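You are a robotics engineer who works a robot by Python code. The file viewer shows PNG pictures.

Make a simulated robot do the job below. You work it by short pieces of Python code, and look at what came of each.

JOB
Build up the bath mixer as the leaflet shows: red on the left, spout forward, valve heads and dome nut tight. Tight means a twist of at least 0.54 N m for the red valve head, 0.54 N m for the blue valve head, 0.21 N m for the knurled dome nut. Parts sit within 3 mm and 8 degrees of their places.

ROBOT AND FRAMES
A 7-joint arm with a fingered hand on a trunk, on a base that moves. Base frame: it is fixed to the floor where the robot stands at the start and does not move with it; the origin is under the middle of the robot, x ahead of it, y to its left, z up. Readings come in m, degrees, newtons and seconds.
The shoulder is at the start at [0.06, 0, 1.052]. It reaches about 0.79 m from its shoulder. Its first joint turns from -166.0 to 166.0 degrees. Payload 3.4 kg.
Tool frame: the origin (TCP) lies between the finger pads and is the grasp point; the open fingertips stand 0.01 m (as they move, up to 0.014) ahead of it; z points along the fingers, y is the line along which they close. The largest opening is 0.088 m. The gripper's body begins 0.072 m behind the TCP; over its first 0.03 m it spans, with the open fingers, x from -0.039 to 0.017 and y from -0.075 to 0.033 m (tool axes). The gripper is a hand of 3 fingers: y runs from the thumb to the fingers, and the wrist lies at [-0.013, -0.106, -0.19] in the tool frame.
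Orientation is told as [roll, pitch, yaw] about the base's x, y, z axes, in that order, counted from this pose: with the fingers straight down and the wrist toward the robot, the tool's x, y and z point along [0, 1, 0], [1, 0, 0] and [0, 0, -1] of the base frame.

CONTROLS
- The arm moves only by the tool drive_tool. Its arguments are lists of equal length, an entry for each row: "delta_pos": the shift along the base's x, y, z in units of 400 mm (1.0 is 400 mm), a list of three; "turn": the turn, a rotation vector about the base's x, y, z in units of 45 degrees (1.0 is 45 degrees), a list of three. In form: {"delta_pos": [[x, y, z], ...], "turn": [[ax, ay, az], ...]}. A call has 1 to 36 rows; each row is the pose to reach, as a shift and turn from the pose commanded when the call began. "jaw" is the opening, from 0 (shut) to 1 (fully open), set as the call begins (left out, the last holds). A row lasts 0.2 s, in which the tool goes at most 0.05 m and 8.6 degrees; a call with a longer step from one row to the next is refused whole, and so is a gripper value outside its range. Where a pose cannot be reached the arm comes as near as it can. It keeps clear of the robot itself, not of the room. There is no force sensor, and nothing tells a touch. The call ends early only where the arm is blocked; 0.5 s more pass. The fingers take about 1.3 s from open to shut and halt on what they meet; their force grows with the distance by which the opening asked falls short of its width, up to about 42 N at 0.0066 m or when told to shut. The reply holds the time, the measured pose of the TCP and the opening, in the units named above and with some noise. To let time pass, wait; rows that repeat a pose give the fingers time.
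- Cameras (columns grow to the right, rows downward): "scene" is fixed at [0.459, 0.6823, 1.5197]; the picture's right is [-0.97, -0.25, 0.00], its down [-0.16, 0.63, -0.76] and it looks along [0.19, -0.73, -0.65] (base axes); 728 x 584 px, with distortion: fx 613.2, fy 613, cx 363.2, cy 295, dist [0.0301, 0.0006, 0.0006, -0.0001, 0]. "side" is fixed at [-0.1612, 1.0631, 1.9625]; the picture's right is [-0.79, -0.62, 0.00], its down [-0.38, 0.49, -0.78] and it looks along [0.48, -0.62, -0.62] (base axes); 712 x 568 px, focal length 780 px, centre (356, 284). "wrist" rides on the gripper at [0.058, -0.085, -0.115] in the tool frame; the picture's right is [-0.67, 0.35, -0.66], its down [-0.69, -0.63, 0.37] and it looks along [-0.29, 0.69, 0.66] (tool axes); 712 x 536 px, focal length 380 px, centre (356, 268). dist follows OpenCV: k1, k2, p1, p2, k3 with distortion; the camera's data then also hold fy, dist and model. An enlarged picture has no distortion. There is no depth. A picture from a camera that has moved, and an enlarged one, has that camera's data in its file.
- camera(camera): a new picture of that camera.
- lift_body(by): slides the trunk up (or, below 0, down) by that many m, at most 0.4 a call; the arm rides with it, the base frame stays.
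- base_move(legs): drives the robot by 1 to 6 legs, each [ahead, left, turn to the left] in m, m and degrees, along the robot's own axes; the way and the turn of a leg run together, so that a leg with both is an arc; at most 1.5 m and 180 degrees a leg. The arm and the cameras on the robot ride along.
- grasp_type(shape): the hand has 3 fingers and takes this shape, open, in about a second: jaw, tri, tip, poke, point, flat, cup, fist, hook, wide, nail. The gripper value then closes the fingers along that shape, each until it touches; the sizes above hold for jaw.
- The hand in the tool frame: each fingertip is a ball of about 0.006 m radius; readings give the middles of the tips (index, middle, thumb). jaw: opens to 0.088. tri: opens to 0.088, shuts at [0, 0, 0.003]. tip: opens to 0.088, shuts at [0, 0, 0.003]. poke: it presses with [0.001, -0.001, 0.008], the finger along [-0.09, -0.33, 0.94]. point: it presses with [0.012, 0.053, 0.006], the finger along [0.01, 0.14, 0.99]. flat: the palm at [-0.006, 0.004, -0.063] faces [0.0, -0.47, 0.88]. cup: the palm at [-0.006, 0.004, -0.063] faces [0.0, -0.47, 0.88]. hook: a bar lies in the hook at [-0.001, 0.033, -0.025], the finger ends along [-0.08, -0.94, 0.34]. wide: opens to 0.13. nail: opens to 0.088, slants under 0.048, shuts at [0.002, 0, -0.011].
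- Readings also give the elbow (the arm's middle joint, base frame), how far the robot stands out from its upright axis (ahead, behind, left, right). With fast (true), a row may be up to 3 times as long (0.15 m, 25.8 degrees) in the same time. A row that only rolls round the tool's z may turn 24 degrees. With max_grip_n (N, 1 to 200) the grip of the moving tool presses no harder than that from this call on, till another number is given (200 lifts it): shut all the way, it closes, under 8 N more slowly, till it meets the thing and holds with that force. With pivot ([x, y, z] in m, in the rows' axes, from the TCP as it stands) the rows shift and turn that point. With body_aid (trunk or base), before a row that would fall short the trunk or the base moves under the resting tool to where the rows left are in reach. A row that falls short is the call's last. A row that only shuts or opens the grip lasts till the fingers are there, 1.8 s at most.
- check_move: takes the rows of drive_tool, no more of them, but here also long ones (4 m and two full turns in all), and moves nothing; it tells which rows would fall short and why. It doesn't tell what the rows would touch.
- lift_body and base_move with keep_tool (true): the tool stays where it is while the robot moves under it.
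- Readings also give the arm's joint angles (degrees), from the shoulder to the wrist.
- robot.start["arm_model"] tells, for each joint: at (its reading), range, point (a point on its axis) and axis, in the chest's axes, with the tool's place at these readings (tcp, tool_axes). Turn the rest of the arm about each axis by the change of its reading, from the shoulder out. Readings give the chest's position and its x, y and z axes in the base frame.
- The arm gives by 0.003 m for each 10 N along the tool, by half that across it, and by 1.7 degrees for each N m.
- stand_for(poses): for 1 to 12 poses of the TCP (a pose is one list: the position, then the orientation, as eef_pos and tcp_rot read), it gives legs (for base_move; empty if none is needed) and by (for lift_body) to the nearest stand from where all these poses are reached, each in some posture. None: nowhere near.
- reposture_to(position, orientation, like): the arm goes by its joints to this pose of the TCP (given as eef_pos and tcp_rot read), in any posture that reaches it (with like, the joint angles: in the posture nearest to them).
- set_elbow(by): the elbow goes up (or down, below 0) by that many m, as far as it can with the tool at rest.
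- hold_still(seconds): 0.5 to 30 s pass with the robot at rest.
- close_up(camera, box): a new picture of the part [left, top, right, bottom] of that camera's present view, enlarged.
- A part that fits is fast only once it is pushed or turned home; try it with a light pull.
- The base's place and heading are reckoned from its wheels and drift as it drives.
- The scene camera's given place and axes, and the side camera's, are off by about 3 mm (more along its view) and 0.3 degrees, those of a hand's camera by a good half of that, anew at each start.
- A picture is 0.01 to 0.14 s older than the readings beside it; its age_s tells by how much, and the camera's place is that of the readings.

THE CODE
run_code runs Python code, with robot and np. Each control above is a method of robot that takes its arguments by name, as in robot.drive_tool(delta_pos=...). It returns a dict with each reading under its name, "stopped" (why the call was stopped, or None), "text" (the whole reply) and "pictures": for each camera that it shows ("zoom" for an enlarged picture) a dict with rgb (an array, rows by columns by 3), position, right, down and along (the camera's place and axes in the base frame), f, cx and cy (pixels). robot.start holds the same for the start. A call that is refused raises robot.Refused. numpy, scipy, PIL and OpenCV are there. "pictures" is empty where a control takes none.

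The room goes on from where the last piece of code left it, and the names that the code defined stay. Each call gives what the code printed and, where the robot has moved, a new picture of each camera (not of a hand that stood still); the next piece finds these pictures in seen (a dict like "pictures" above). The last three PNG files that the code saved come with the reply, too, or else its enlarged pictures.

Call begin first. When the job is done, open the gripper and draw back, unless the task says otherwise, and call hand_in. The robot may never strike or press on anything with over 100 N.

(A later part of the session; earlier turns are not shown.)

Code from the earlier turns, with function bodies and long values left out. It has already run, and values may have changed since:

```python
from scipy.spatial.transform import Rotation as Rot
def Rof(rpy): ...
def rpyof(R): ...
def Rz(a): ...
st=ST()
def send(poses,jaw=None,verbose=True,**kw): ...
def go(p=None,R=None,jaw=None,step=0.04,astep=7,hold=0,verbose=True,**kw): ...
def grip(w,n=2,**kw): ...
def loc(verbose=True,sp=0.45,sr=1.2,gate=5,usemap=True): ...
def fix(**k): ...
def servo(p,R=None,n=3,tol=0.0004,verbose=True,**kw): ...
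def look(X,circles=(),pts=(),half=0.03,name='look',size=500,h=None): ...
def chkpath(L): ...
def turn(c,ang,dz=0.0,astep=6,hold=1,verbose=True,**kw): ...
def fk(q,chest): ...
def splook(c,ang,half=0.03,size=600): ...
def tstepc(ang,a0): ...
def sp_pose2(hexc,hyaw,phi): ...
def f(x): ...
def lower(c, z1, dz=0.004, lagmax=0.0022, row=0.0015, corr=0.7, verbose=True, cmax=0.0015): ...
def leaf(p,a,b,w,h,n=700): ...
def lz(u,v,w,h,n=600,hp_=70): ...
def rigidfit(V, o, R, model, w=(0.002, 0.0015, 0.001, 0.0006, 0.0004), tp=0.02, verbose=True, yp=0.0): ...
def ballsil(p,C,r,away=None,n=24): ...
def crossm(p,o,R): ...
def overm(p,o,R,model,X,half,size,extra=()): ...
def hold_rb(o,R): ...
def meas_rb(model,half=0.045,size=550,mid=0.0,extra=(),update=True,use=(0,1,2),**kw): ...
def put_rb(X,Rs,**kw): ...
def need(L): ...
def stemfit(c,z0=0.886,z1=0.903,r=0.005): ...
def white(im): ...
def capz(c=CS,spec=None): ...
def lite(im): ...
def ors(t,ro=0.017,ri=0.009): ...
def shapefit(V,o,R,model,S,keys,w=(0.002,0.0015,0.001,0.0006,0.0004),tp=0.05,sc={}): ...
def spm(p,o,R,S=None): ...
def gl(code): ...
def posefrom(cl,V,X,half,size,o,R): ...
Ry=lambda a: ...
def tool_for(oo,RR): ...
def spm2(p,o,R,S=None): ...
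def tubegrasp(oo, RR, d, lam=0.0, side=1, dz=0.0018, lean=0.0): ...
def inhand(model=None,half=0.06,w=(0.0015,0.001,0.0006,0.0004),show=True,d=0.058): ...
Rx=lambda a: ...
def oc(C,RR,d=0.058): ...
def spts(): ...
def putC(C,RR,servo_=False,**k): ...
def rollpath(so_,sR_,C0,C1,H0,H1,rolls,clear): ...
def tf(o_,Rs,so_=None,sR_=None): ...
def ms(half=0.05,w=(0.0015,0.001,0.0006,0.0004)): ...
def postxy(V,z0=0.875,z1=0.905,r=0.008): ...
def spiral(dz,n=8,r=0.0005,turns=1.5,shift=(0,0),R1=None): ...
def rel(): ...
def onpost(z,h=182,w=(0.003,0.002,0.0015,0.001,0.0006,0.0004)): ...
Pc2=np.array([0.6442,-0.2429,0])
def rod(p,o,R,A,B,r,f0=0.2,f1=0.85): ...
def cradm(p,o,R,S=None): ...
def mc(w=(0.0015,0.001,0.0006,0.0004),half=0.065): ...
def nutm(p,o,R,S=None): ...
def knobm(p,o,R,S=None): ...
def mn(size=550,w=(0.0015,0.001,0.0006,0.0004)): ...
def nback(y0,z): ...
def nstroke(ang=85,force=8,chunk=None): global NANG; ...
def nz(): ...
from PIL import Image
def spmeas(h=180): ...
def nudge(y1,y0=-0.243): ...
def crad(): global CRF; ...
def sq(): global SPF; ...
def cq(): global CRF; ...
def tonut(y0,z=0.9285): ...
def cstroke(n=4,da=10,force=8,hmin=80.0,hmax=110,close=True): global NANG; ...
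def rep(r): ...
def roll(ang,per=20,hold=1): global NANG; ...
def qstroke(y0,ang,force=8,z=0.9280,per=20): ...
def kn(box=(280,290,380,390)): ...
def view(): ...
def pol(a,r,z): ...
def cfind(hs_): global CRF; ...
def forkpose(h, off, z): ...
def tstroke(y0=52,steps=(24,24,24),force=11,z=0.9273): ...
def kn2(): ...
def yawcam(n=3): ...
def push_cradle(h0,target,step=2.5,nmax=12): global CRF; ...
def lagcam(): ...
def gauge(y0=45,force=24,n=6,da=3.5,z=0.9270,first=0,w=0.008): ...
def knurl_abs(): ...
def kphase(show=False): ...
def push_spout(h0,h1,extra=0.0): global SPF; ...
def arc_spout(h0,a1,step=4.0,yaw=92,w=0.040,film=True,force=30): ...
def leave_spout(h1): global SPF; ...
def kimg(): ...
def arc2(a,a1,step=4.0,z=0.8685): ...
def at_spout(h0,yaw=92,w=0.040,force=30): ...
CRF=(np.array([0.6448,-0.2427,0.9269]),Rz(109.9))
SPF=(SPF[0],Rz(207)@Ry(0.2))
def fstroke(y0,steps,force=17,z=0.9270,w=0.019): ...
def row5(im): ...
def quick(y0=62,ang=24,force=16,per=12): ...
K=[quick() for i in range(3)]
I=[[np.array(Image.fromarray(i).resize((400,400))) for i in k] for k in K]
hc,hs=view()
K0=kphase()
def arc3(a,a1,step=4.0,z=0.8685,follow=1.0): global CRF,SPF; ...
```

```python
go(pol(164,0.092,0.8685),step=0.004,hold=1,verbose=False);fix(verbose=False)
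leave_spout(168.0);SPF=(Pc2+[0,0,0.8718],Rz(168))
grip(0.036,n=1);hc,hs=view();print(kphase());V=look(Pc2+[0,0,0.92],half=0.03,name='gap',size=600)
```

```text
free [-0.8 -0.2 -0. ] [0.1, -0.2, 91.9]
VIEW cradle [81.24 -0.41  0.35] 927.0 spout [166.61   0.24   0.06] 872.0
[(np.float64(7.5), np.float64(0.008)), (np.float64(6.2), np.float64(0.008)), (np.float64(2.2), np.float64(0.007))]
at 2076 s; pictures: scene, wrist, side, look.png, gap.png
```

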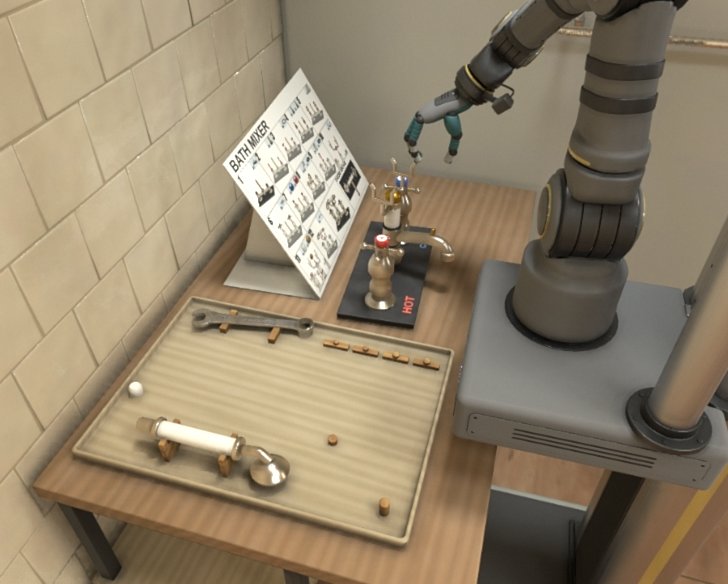

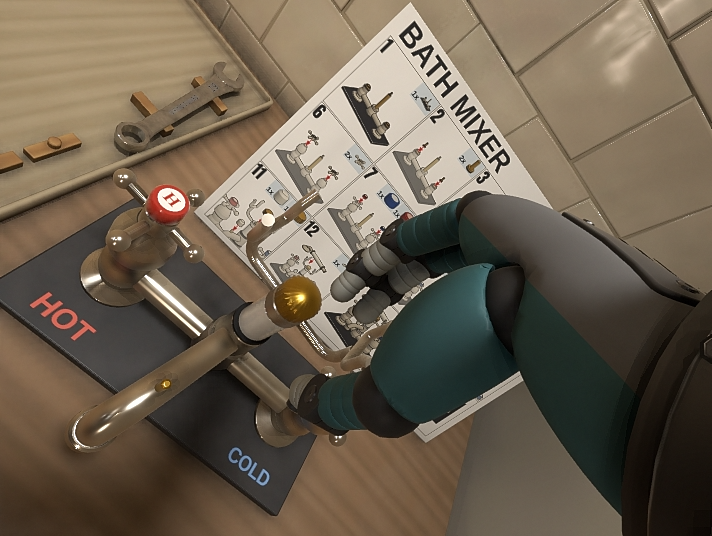

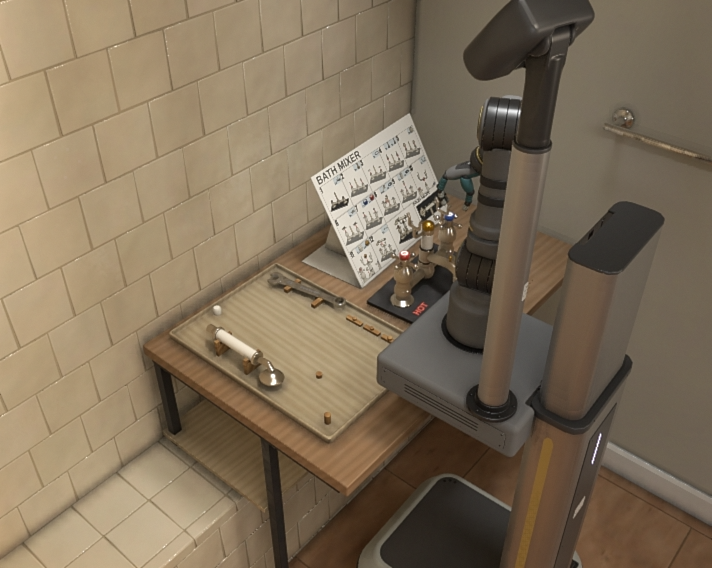

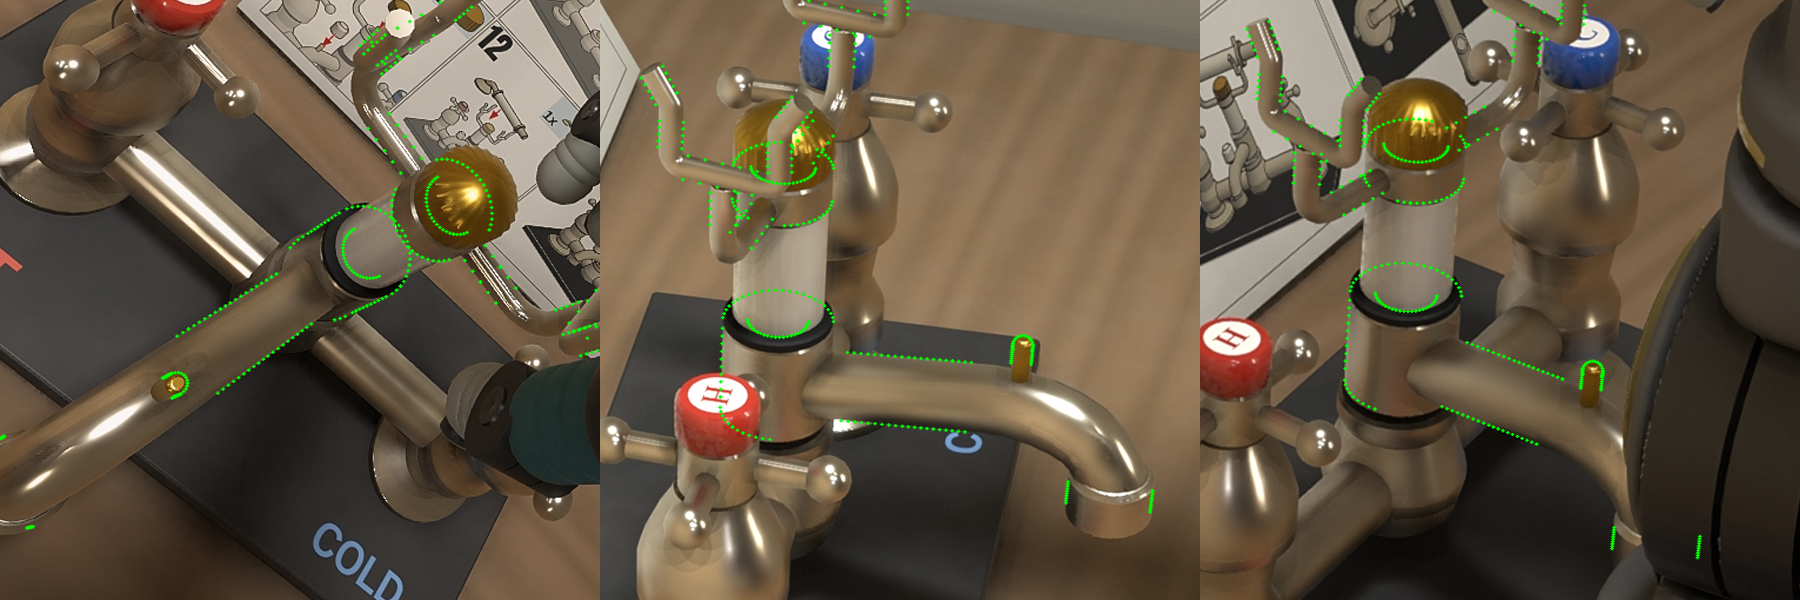

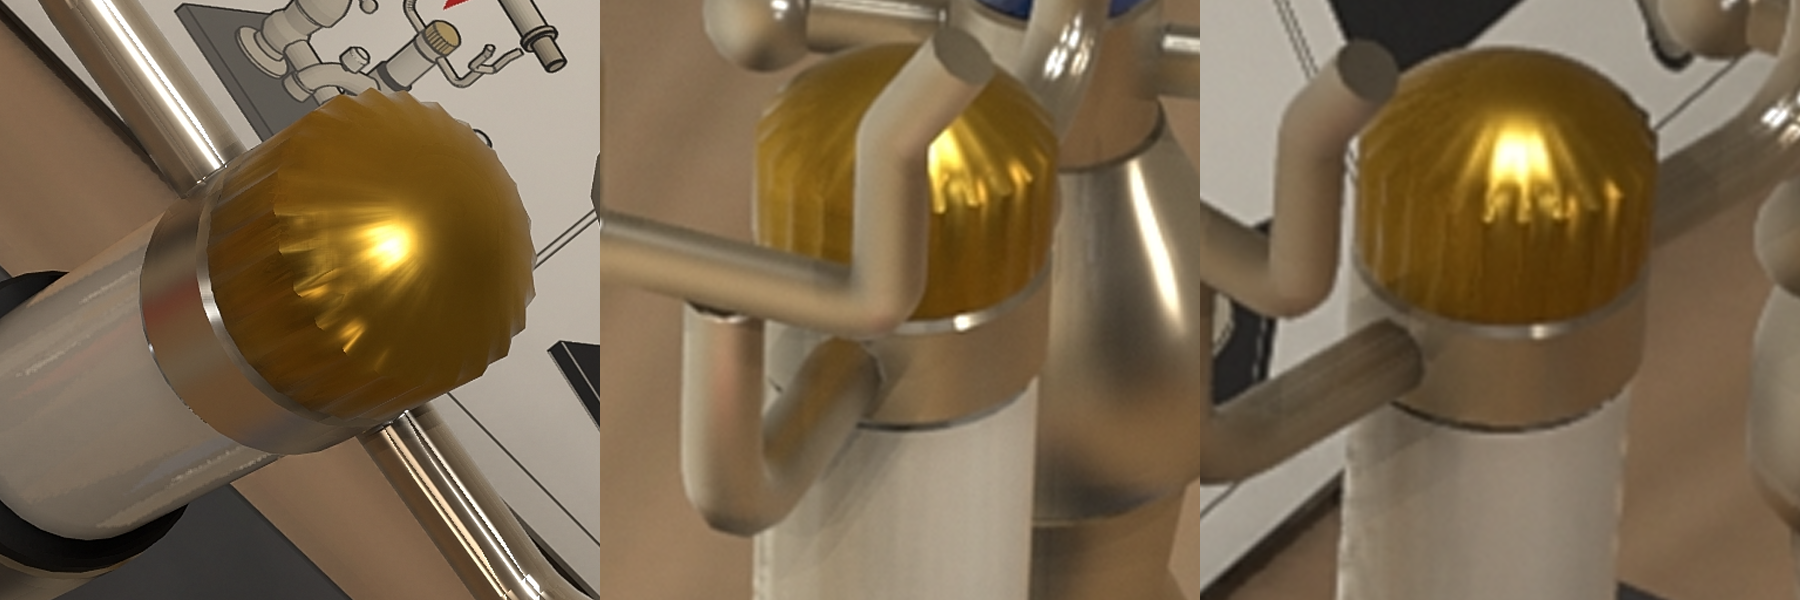

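```python
at_spout(hs)
R_=st.R.copy()
P=[(pol(a,0.092,0.8685),R_) for a in np.arange(hs+2,208.5,2.0)]
r=send(P+[P[-1]],verbose=False);loc(verbose=False);q=st.mp-Pc2;a=np.degrees(np.arctan2(q[1],q[0]))%360;print(a,np.round((st.mp-st.p)*1e3,1),r['fingertips'])
go(pol(204,0.092,0.8685),step=0.004,hold=1,verbose=False);fix(verbose=False)
leave_spout(a-7.5);SPF=(Pc2+[0,0,0.8718],Rz(a-7.5));CRF=(CRF[0],Rz(a-7.5-hs+hc-1))
grip(0.036,n=1);hc,hs=view();print(kphase())
for h in (140,160,185,200):
    print(h,chkpath([forkpose(hc,0,1.02),forkpose(hc,0,0.967),forkpose((h+hc)/2,-0.008,0.967),forkpose(h,-0.008,0.967)]))
for y in (100,110,120): print(y,chkpath([(Pc2+[0,0,1.02],[0,0,y]),(Pc2+[0,0,0.937],[0,0,y])]))
```

```text
servo 1 [ 553.7 -221.4  867.7] [-0.26  0.13 92.29] open 0.0401 q [75.2, 40.4, 21.2, 106.0, 6.0, 67.5, -151.3]
202.33866944587268 [-4.2  5.7 -0.7] [[0.0073, 0.0207, 0.0032], [-0.0071, 0.0246, 0.0027], [0.0003, -0.0267, 0.0017]]
free [ 1.3 -0.6  1.5] [-0.2, -0.1, 92.1]
VIEW cradle [113.59  -0.51   0.06] 926.7 spout [199.63  -0.01   0.08] 871.8
[(np.float64(9.9), np.float64(0.013)), (np.float64(5.6), np.float64(0.008)), (np.float64(7.0), np.float64(0.019))]
140 (5, 'every row is in reach')
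160 (7, 'every row is in reach')
185 (9, 'every row is in reach')
200 (9, 'every row is in reach')
100 (8, 'every row is in reach')
110 (9, 'every row is in reach')
120 (9, 'every row is in reach')
at 2096 s; pictures: scene, wrist, side, look.png
```

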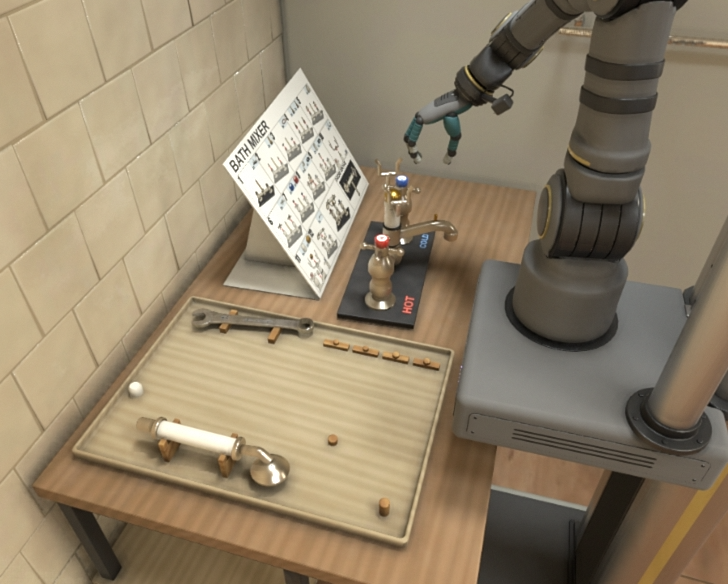

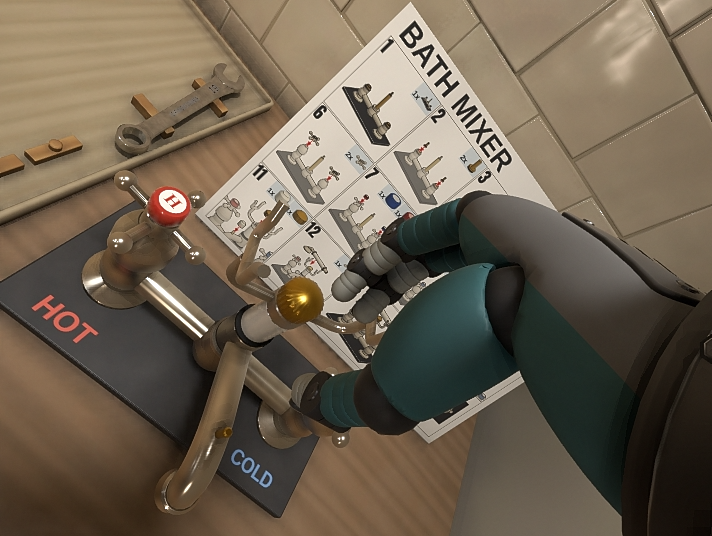

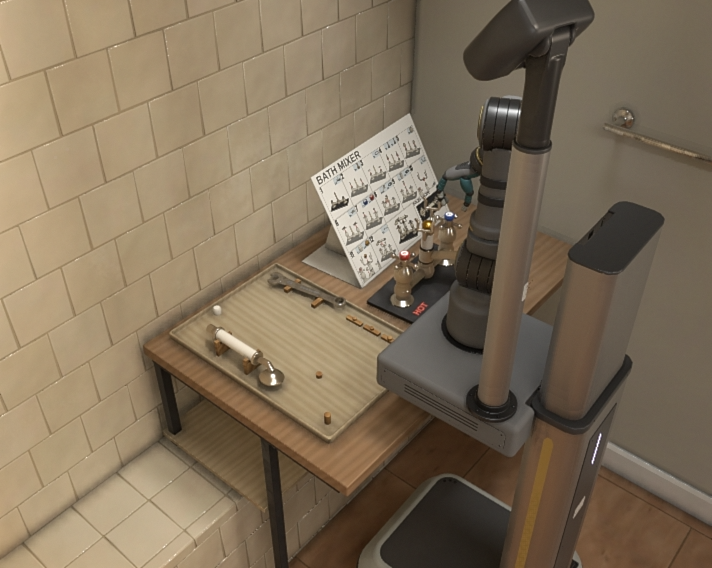

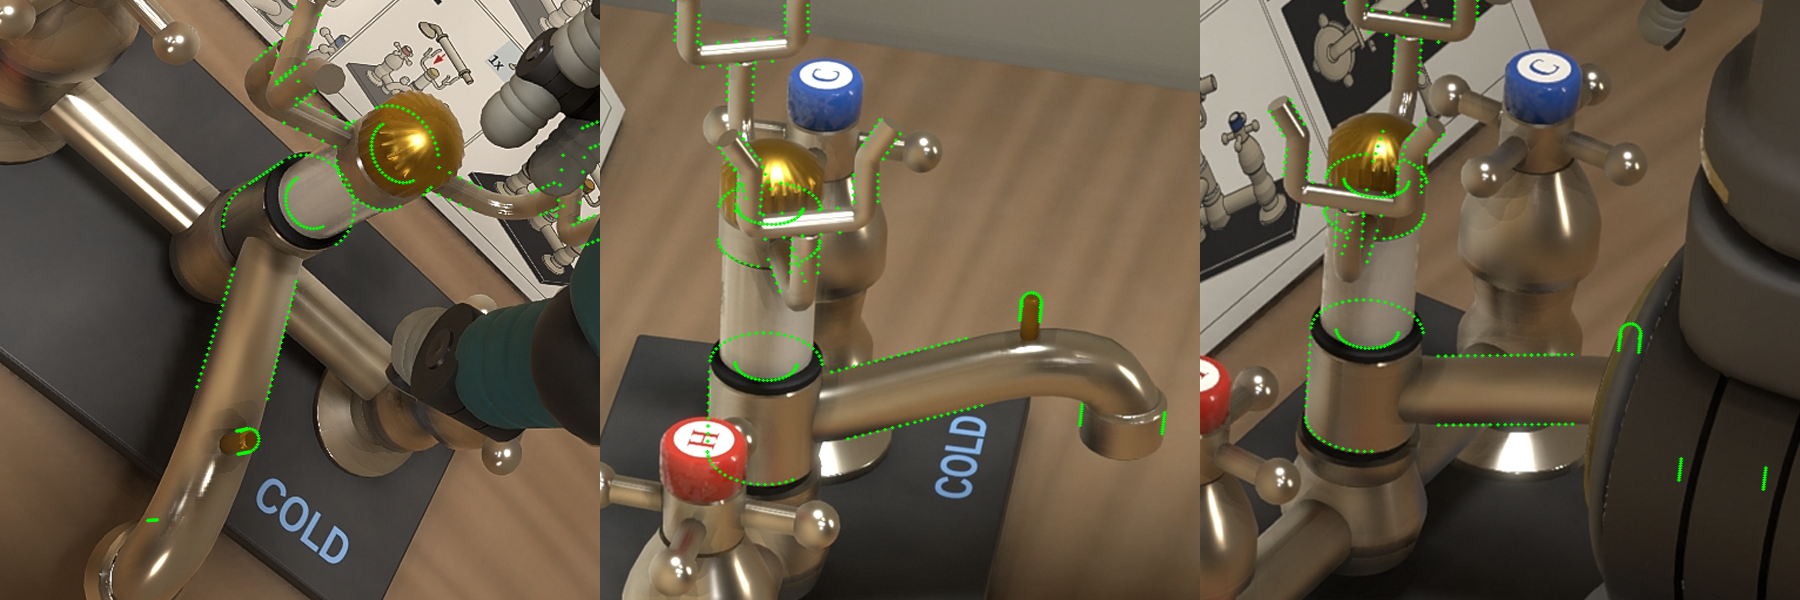

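```python
def fpose(phi,sg,off,z):
    # fork at angle phi; fingers on the trailing side for a push of sense sg (+1 anticlockwise)
    R_=Rof([0,0,phi-90*sg]);return pol(phi,0.0483,z)+R_[:,1]*off,R_
def sweep(h0,sg,stop,step=5,nmax=20,film=False,enter=True,leave=True):
    global CRF,SPF,HH
    add=0 if sg>0 else 180
    if enter:
        grip(0.072,n=2,max_grip_n=40)
        p_,R_=fpose(h0+add,sg,0.0,1.02);need([(p_,R_)]);go(p_,R_,verbose=False);servo(p_,R_,n=2,verbose=False)
        p_,R_=fpose(h0+add,sg,0.0,0.967);servo(p_,R_,n=2,step=0.012,verbose=False);e,z=cq()
        HH=e[0]+9*sg;p_,R_=fpose(HH+add,sg,-0.008,0.967);go(p_,R_,step=0.004,astep=3,hold=1,verbose=False)
    e,z=cq();e[0]%=360;s,_=sq();ims=[kimg()] if film else []
    for i in range(nmax):
        d=min(step,max(0.7,stop(e[0],s[0])))*sg;HH+=d;p_,R_=fpose(HH+add,sg,-0.008,0.967);r=go(p_,R_,astep=2.6,hold=0 if step>4 else 1,verbose=False)
        CRF=(CRF[0],Rz(d*(0.9 if i or not enter else 0.4))@CRF[1]);SPF=(SPF[0],Rz(d*0.25)@SPF[1])
        e,z=cq();e[0]%=360;s,_=sq();print(round(HH,1),'cr',np.round(e,1),'sp',np.round(s,1),np.round((st.mp-st.p)*1e3,1),np.round(np.array(r['fingertips'])[:2,:2].ravel()*1e3,1),r['tcp_rot'])
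        if film: ims.append(kimg())
        if stop(e[0],s[0])<0.4 or abs(HH-e[0])>24 or r['stopped']: break
    if film:
        if len(ims)%2: ims.append(ims[-1]*0)
        k=len(ims)//2;Image.fromarray(np.hstack([np.vstack(ims[:k]),np.vstack(ims[k:])])).save('film.png')
    if leave: unsweep(sg)
def unsweep(sg):
    add=0 if sg>0 else 180;h=Rot.from_matrix(CRF[1]).as_euler('ZYX',degrees=True)[0]%360
    p_,R_=fpose(h+5*sg+add,sg,-0.004,0.967);go(p_,R_,astep=4,verbose=False)
    p_,R_=fpose(h+add,sg,0.0,0.967);go(p_,R_,hold=1,verbose=False)
    go(st.p+[0,0,0.055],step=0.02,verbose=False);fix(verbose=False);grip(0.036,n=2)
sweep(hc,1,lambda c_,s_:183-c_)
hc,hs=view()
```

```text
127.6 cr [115.3  -0.3   0. ] sp [200.1   0.3   0.1] [-0.3  1.2  0.2] [ 7.3 42.5 -6.9 42.3] [-0.4, 0.2, 37.2]
132.6 cr [118.9  -0.2   0.1] sp [201.    0.4   0.5] [0.1 0.7 0.5] [ 7.3 42.5 -6.9 42.3] [-0.3, 0.6, 42.4]
137.6 cr [124.6  -0.4  -0.1] sp [202.    0.2   0.3] [ 0.   0.5 -0.2] [ 7.3 42.5 -6.9 42.3] [-0.4, 0.5, 47.5]
142.6 cr [127.9  -0.2  -0. ] sp [202.6   0.3   0.4] [ 0.6  1.  -1.3] [ 7.3 42.5 -6.9 42.3] [-0.3, 0.2, 52.4]
147.6 cr [133.3  -0.2  -0.1] sp [204.5   0.3   0.2] [ 0.3  0.5 -0.7] [ 7.3 42.5 -6.9 42.3] [-0.5, 0.2, 57.4]
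152.6 cr [138.2  -0.2  -0.1] sp [206.3   0.2   0.2] [-0.   0.1  0.1] [ 7.3 42.5 -6.9 42.3] [-0.1, 0.4, 62.6]
157.6 cr [143.7  -0.2  -0.1] sp [208.    0.3  -0.2] [-0.   0.4 -0.2] [ 7.3 42.5 -6.9 42.3] [-0.1, 0.3, 67.4]
162.6 cr [146.8  -0.3  -0.3] sp [209.3   0.4  -0.1] [ 1.2  1.8 -0.8] [ 7.3 42.5 -6.9 42.3] [-0.2, 0.2, 72.2]
167.6 cr [151.   -0.3  -0.4] sp [210.8   0.3   0.1] [ 1.1  0.5 -0.7] [ 7.3 42.5 -7.3 44.6] [-0.2, 0.0, 77.3]
172.6 cr [156.4  -0.1  -0.4] sp [215.1   0.5   0. ] [ 0.6  0.8 -0.5] [ 7.3 42.5 -7.1 43.4] [-0.4, 0.1, 82.5]
177.6 cr [162.6  -0.3  -0.5] sp [219.6   0.6   0.1] [ 1.1 -0.8 -0.6] [ 7.3 42.5 -7.1 43.9] [-0.3, 0.0, 87.2]
182.6 cr [167.7   0.1  -0.4] sp [223.    0.5   0.1] [ 1.   0.  -0.1] [ 7.3 42.5 -6.6 43.3] [-0.1, 0.1, 92.4]
187.6 cr [171.8   0.1  -0.5] sp [226.3   0.4  -0. ] [-0.3 -0.1 -0. ] [ 7.3 42.5 -7.4 43.9] [0.0, 0.3, 97.3]
192.6 cr [179.2   0.3  -0.2] sp [232.5   0.4   0.1] [ 0.5  0.1 -0.3] [ 7.3 42.5 -7.4 43.9] [-0.2, 0.1, 102.7]
196.4 cr [181.4  -0.2  -0.6] sp [234.5   0.4   0. ] [1.5 0.3 0.5] [ 7.3 42.5 -7.5 42.7] [-0.1, 0.1, 106.2]
198.0 cr [183.7   0.   -0.5] sp [237.1   0.6   0.7] [1.  0.5 0. ] [ 7.3 42.5 -7.5 42.7] [-0.1, 0.0, 107.6]
VIEW cradle [-175.76   -0.92   -0.59] 926.3 spout [238.7    0.61   3.57] 871.9
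at 2124 s; pictures: scene, wrist, side, look.png
```

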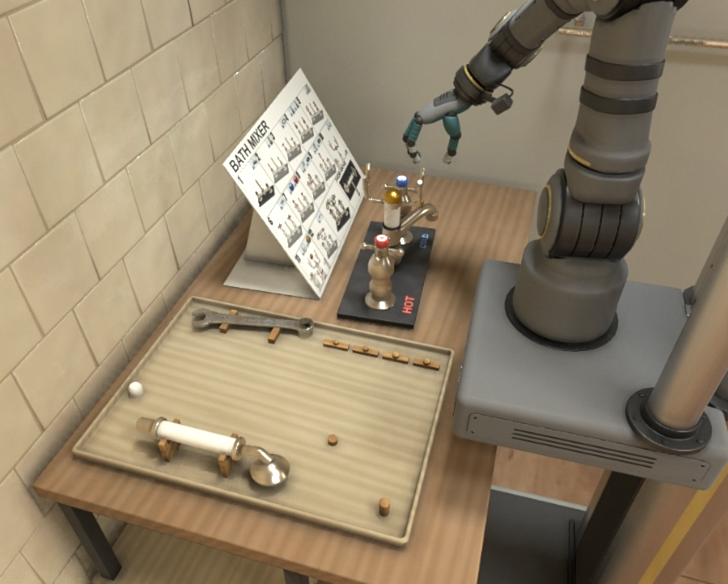

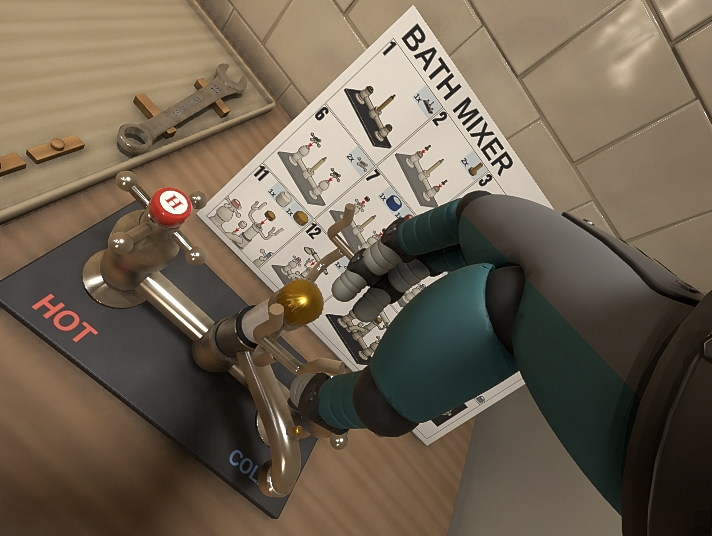

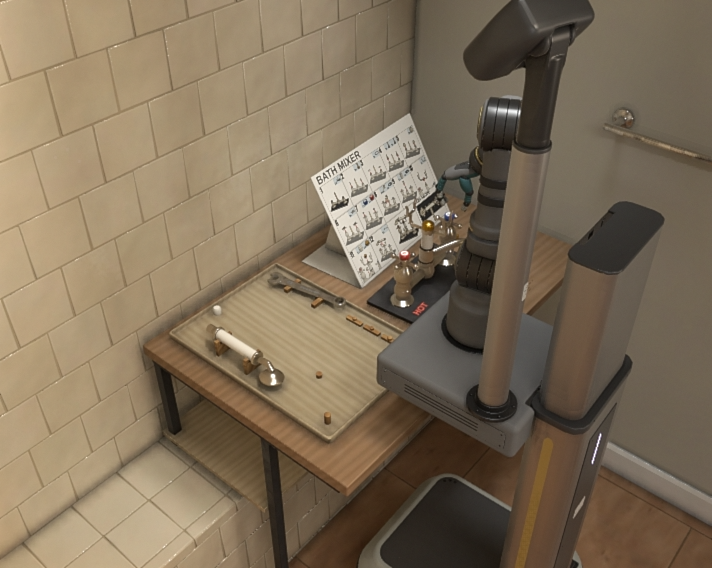

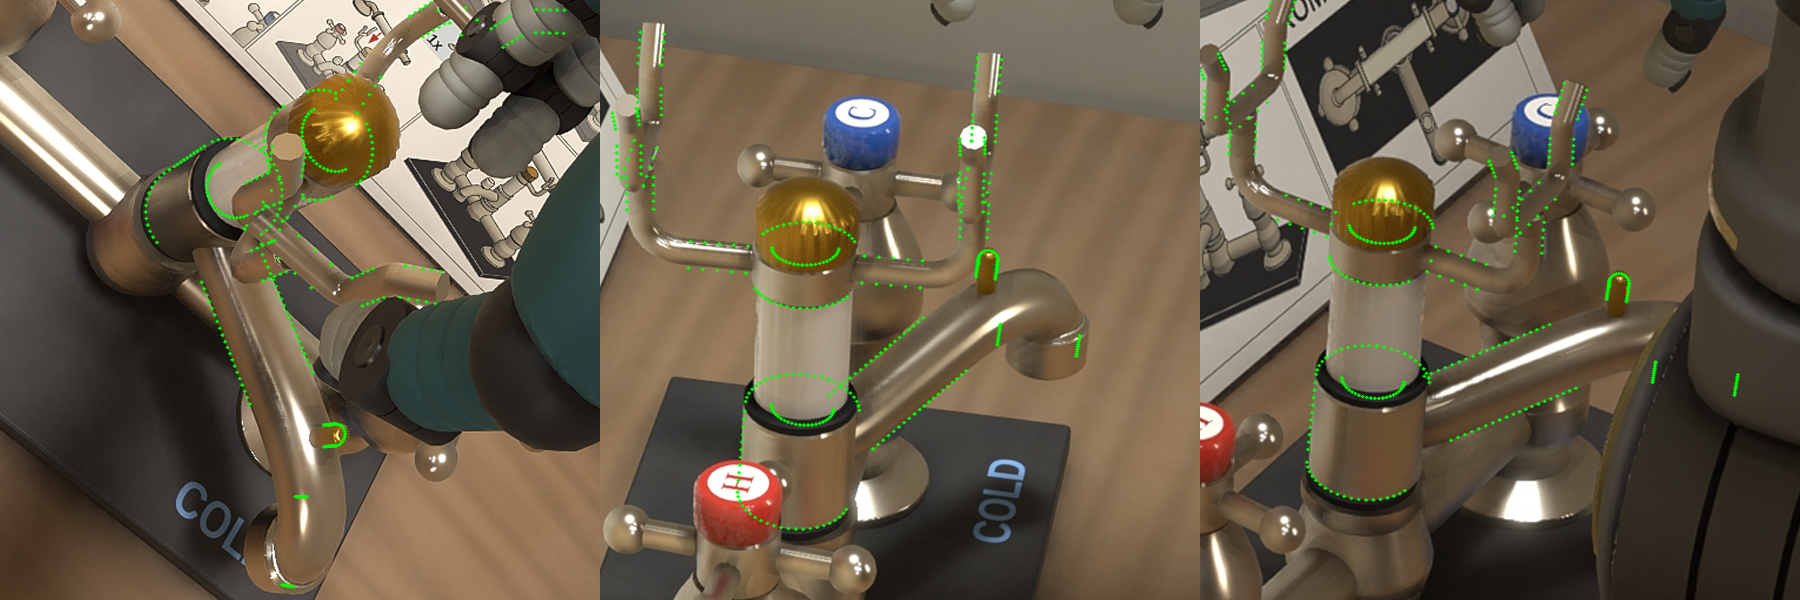

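```python
SPF=(Pc2+[0,0,0.8718],Rz(238));hc=hc%360
sweep(hc,-1,lambda c_,s_:min(s_-214,c_-145),step=3.5)
hc,hs=view();hc%=360
```

```text
-187.6 cr [178.9  -0.4   0.3] sp [234.4   0.2   0.5] [-0.7  1.2  0.3] [ 7.4 43.2 -6.9 41.6] [0.1, -0.1, 82.7]
VIEW cradle [177.36  -0.7   -0.93] 926.6 spout [233.94   0.43   0.01] 872.1
at 2141 s; pictures: scene, wrist, side, look.png
```

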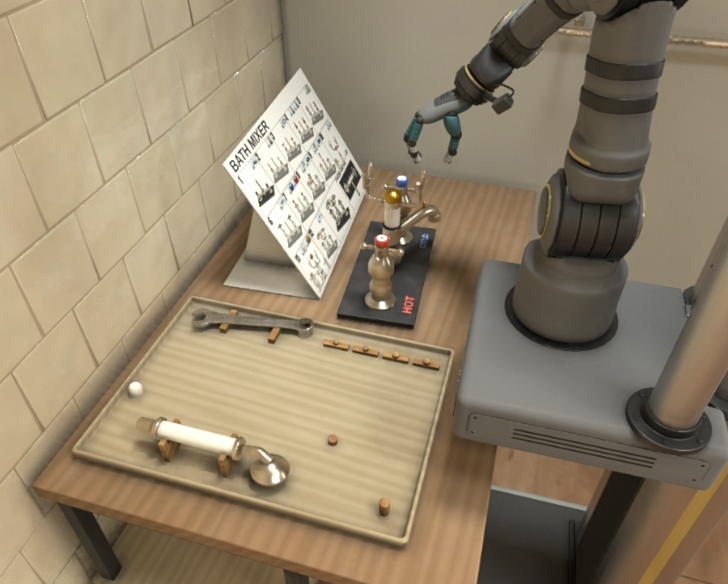

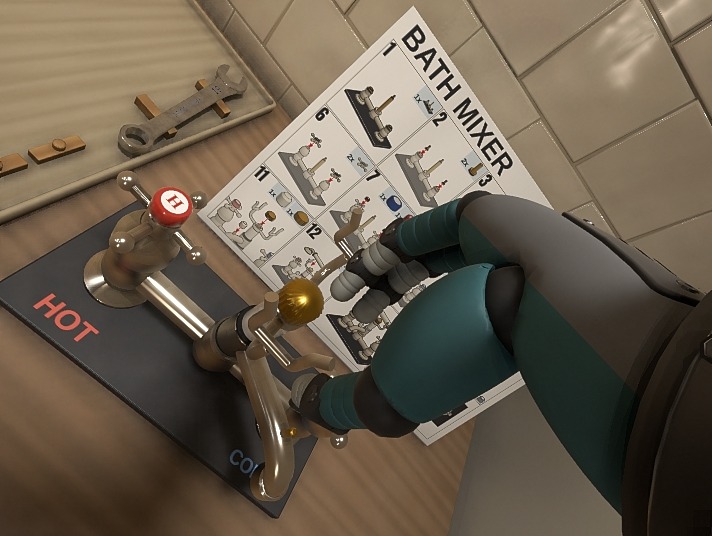

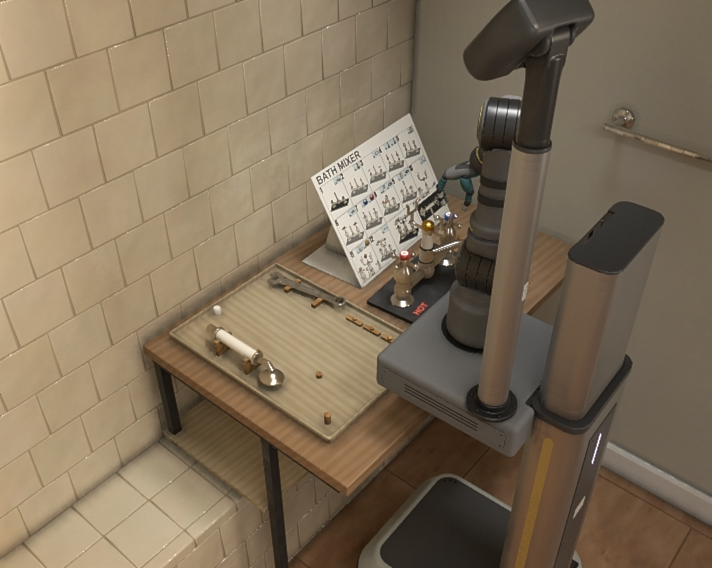

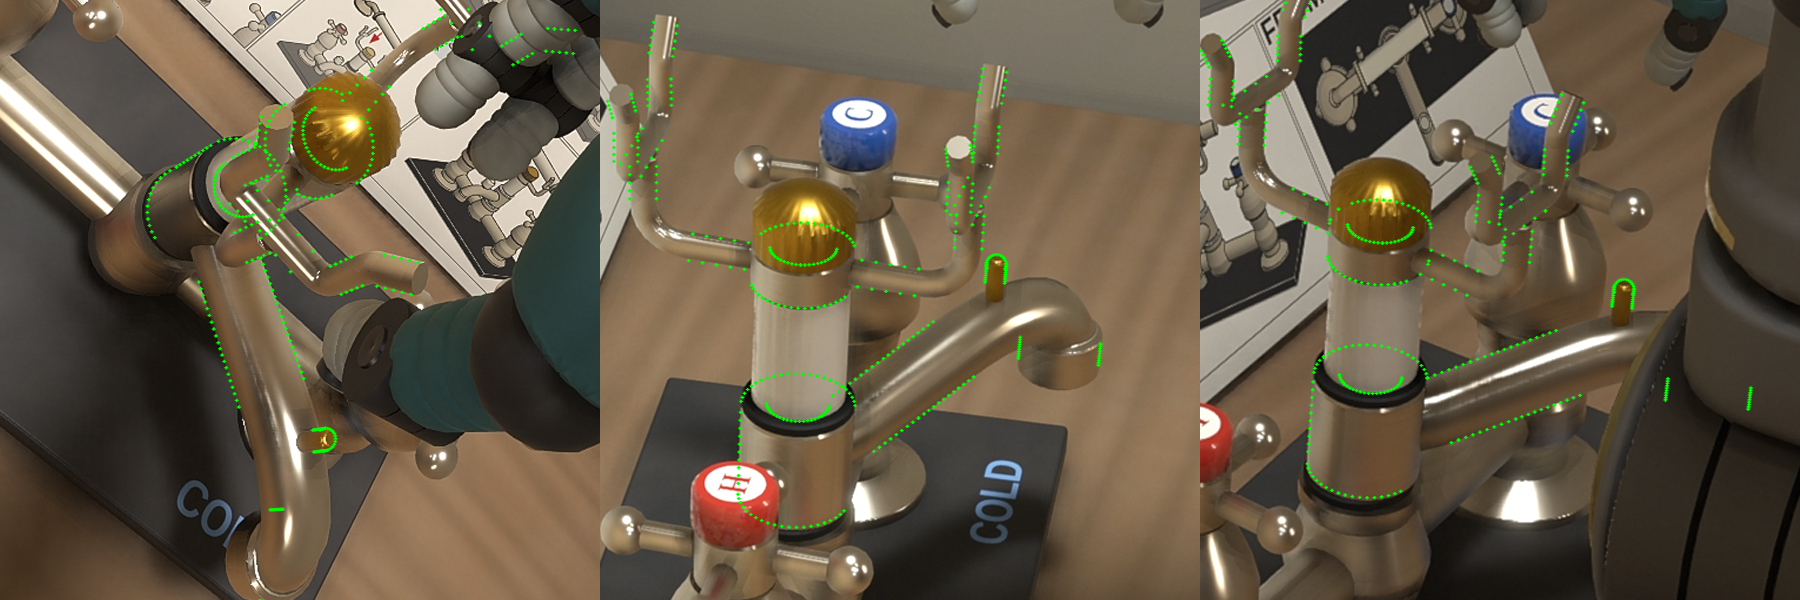

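```python
sweep(hc,-1,lambda c_,s_:min(s_-214,c_-140),step=3.5)
hc,hs=view();hc%=360
```

```text
165.5 cr [169.8  -0.    0.5] sp [230.    0.3   0.1] [ 0.4 -0.1 -0.6] [ 8.2 41.7 -7.1 42.2] [0.0, -0.3, 75.4]
162.0 cr [165.1  -0.1   0.2] sp [226.9   0.5   0.2] [ 0.4 -0.4 -0.4] [ 8.2 41.7 -7.1 42.2] [0.1, -0.1, 71.9]
158.5 cr [163.2  -0.    0.4] sp [225.4   0.2   0.4] [ 0.5  0.6 -0.3] [ 8.2 41.7 -7.1 42.2] [0.0, -0.2, 68.4]
155.0 cr [159.2  -0.3  -0. ] sp [222.9   0.4   0.4] [ 1.4 -0.1 -0.9] [ 8.2 41.7 -7.1 42.2] [0.0, -0.2, 64.8]
151.5 cr [155.8   0.4   0.4] sp [220.5   0.6   0.4] [ 0.2  0.4 -1.1] [ 8.2 41.7 -7.1 42.2] [-0.1, -0.2, 61.4]
148.0 cr [152.   -0.2   0. ] sp [217.9   0.6   0.3] [ 1.3 -0.3 -0.6] [ 8.2 41.7 -7.1 42.2] [0.0, -0.1, 57.8]
144.5 cr [148.1  -0.2   0.1] sp [215.    0.6   0.3] [ 0.9 -0.8 -0.3] [ 8.2 41.7 -7.1 42.2] [-0.1, -0.1, 54.3]
143.5 cr [147.2   0.1   0.6] sp [214.    0.6   0.1] [ 1.1 -0.2 -0.4] [ 8.2 41.7 -7.1 42.2] [-0.2, -0.1, 53.4]
VIEW cradle [146.89  -0.2   -0.28] 927.0 spout [213.67   0.44  -0.28] 871.9
at 2162 s; pictures: scene, wrist, side, look.png
```

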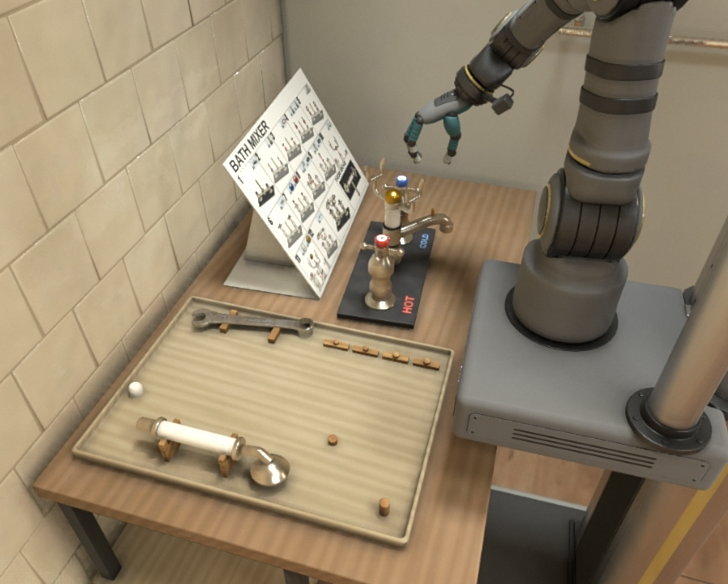

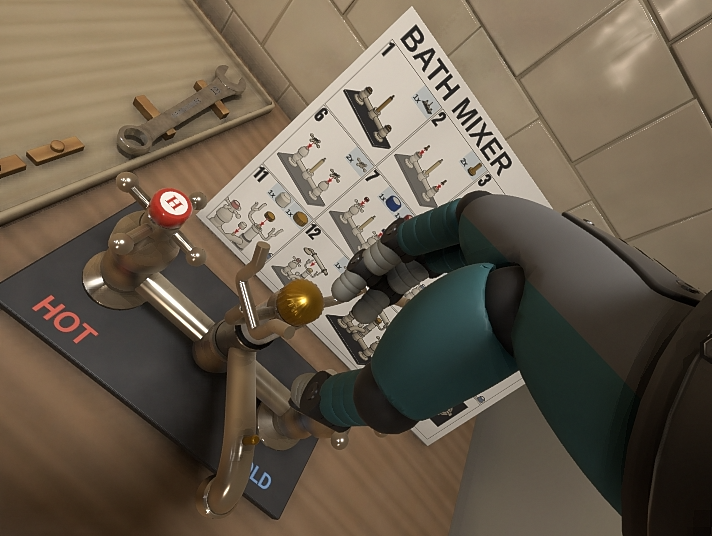

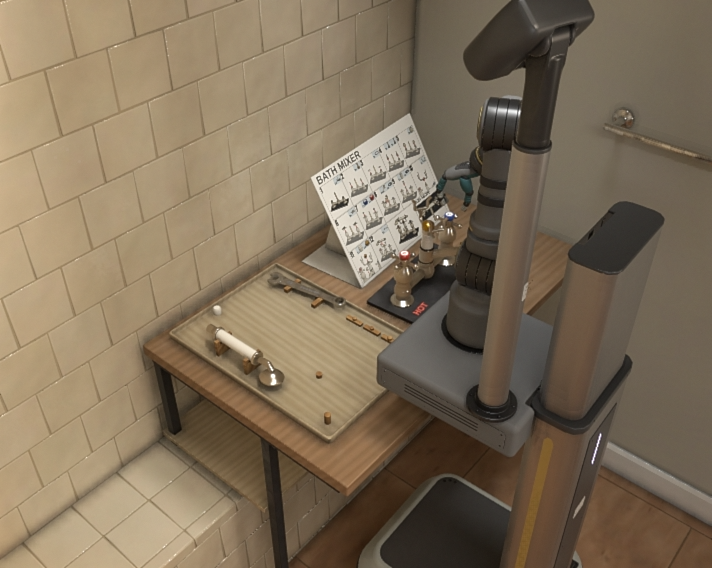

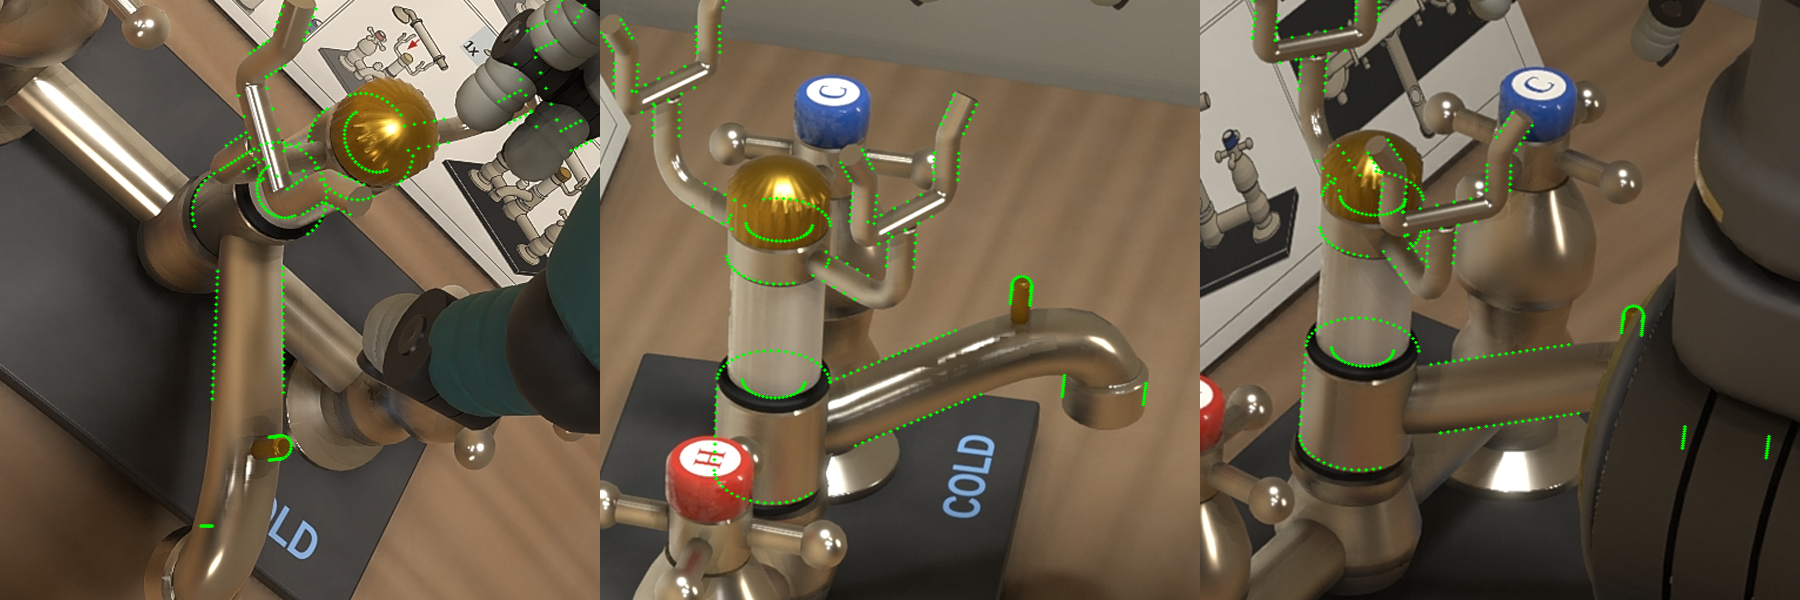

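```python
fstroke(95,[12]*5,force=15)
```

```text
1735.5 t 2168.8 cr [146.7  -0.4  -0.5] 927.1 sp [213.3   0.2  -0.2] 871.9 yaw 94.7 lag -0.18 tipx [ 6.7 -6.5  0.3] open 0.0347
lagcam 0.35 1747.5 t 2171.2 cr [145.5   0.4   0. ] 926.7 sp [212.9   0.1  -0.2] 872.3 yaw 83.0 lag 0.12 tipx [ 7.6 -7.6 -3.4] open 0.0217
lagcam 0.61 1759.5 t 2171.9 cr [144.4  -0.1   0.1] 927.6 sp [212.6   0.2   0.2] 872.8 yaw 71.2 lag 0.32 tipx [ 7.6 -7.6 -3. ] open 0.0217
lagcam 0.22 1771.5 t 2173.3 cr [142.8  -0.2   0. ] 927.4 sp [212.6   0.2  -0.1] 872.4 yaw 59.0 lag 0.12 tipx [ 8.6 -7.6 -2.3] open 0.0227
lagcam 0.72 1783.5 t 2174.0 cr [142.1  -1.5  -0.1] 926.4 sp [212.5   0.    0.3] 872.5 yaw 47.1 lag 0.22 tipx [ 8.6 -7.6 -1.3] open 0.0228
lagcam 0.78 1795.5 t 2174.8 cr [141.2  -1.3  -0.1] 926.6 sp [212.4   0.1   0.4] 872.4 yaw 35.3 lag 0.42 tipx [ 8.6 -7.6  0.3] open 0.0227
springback cam 0.83 reading 0.50
at 2177 s; pictures: scene, wrist, side, look.png, knurl.png
```

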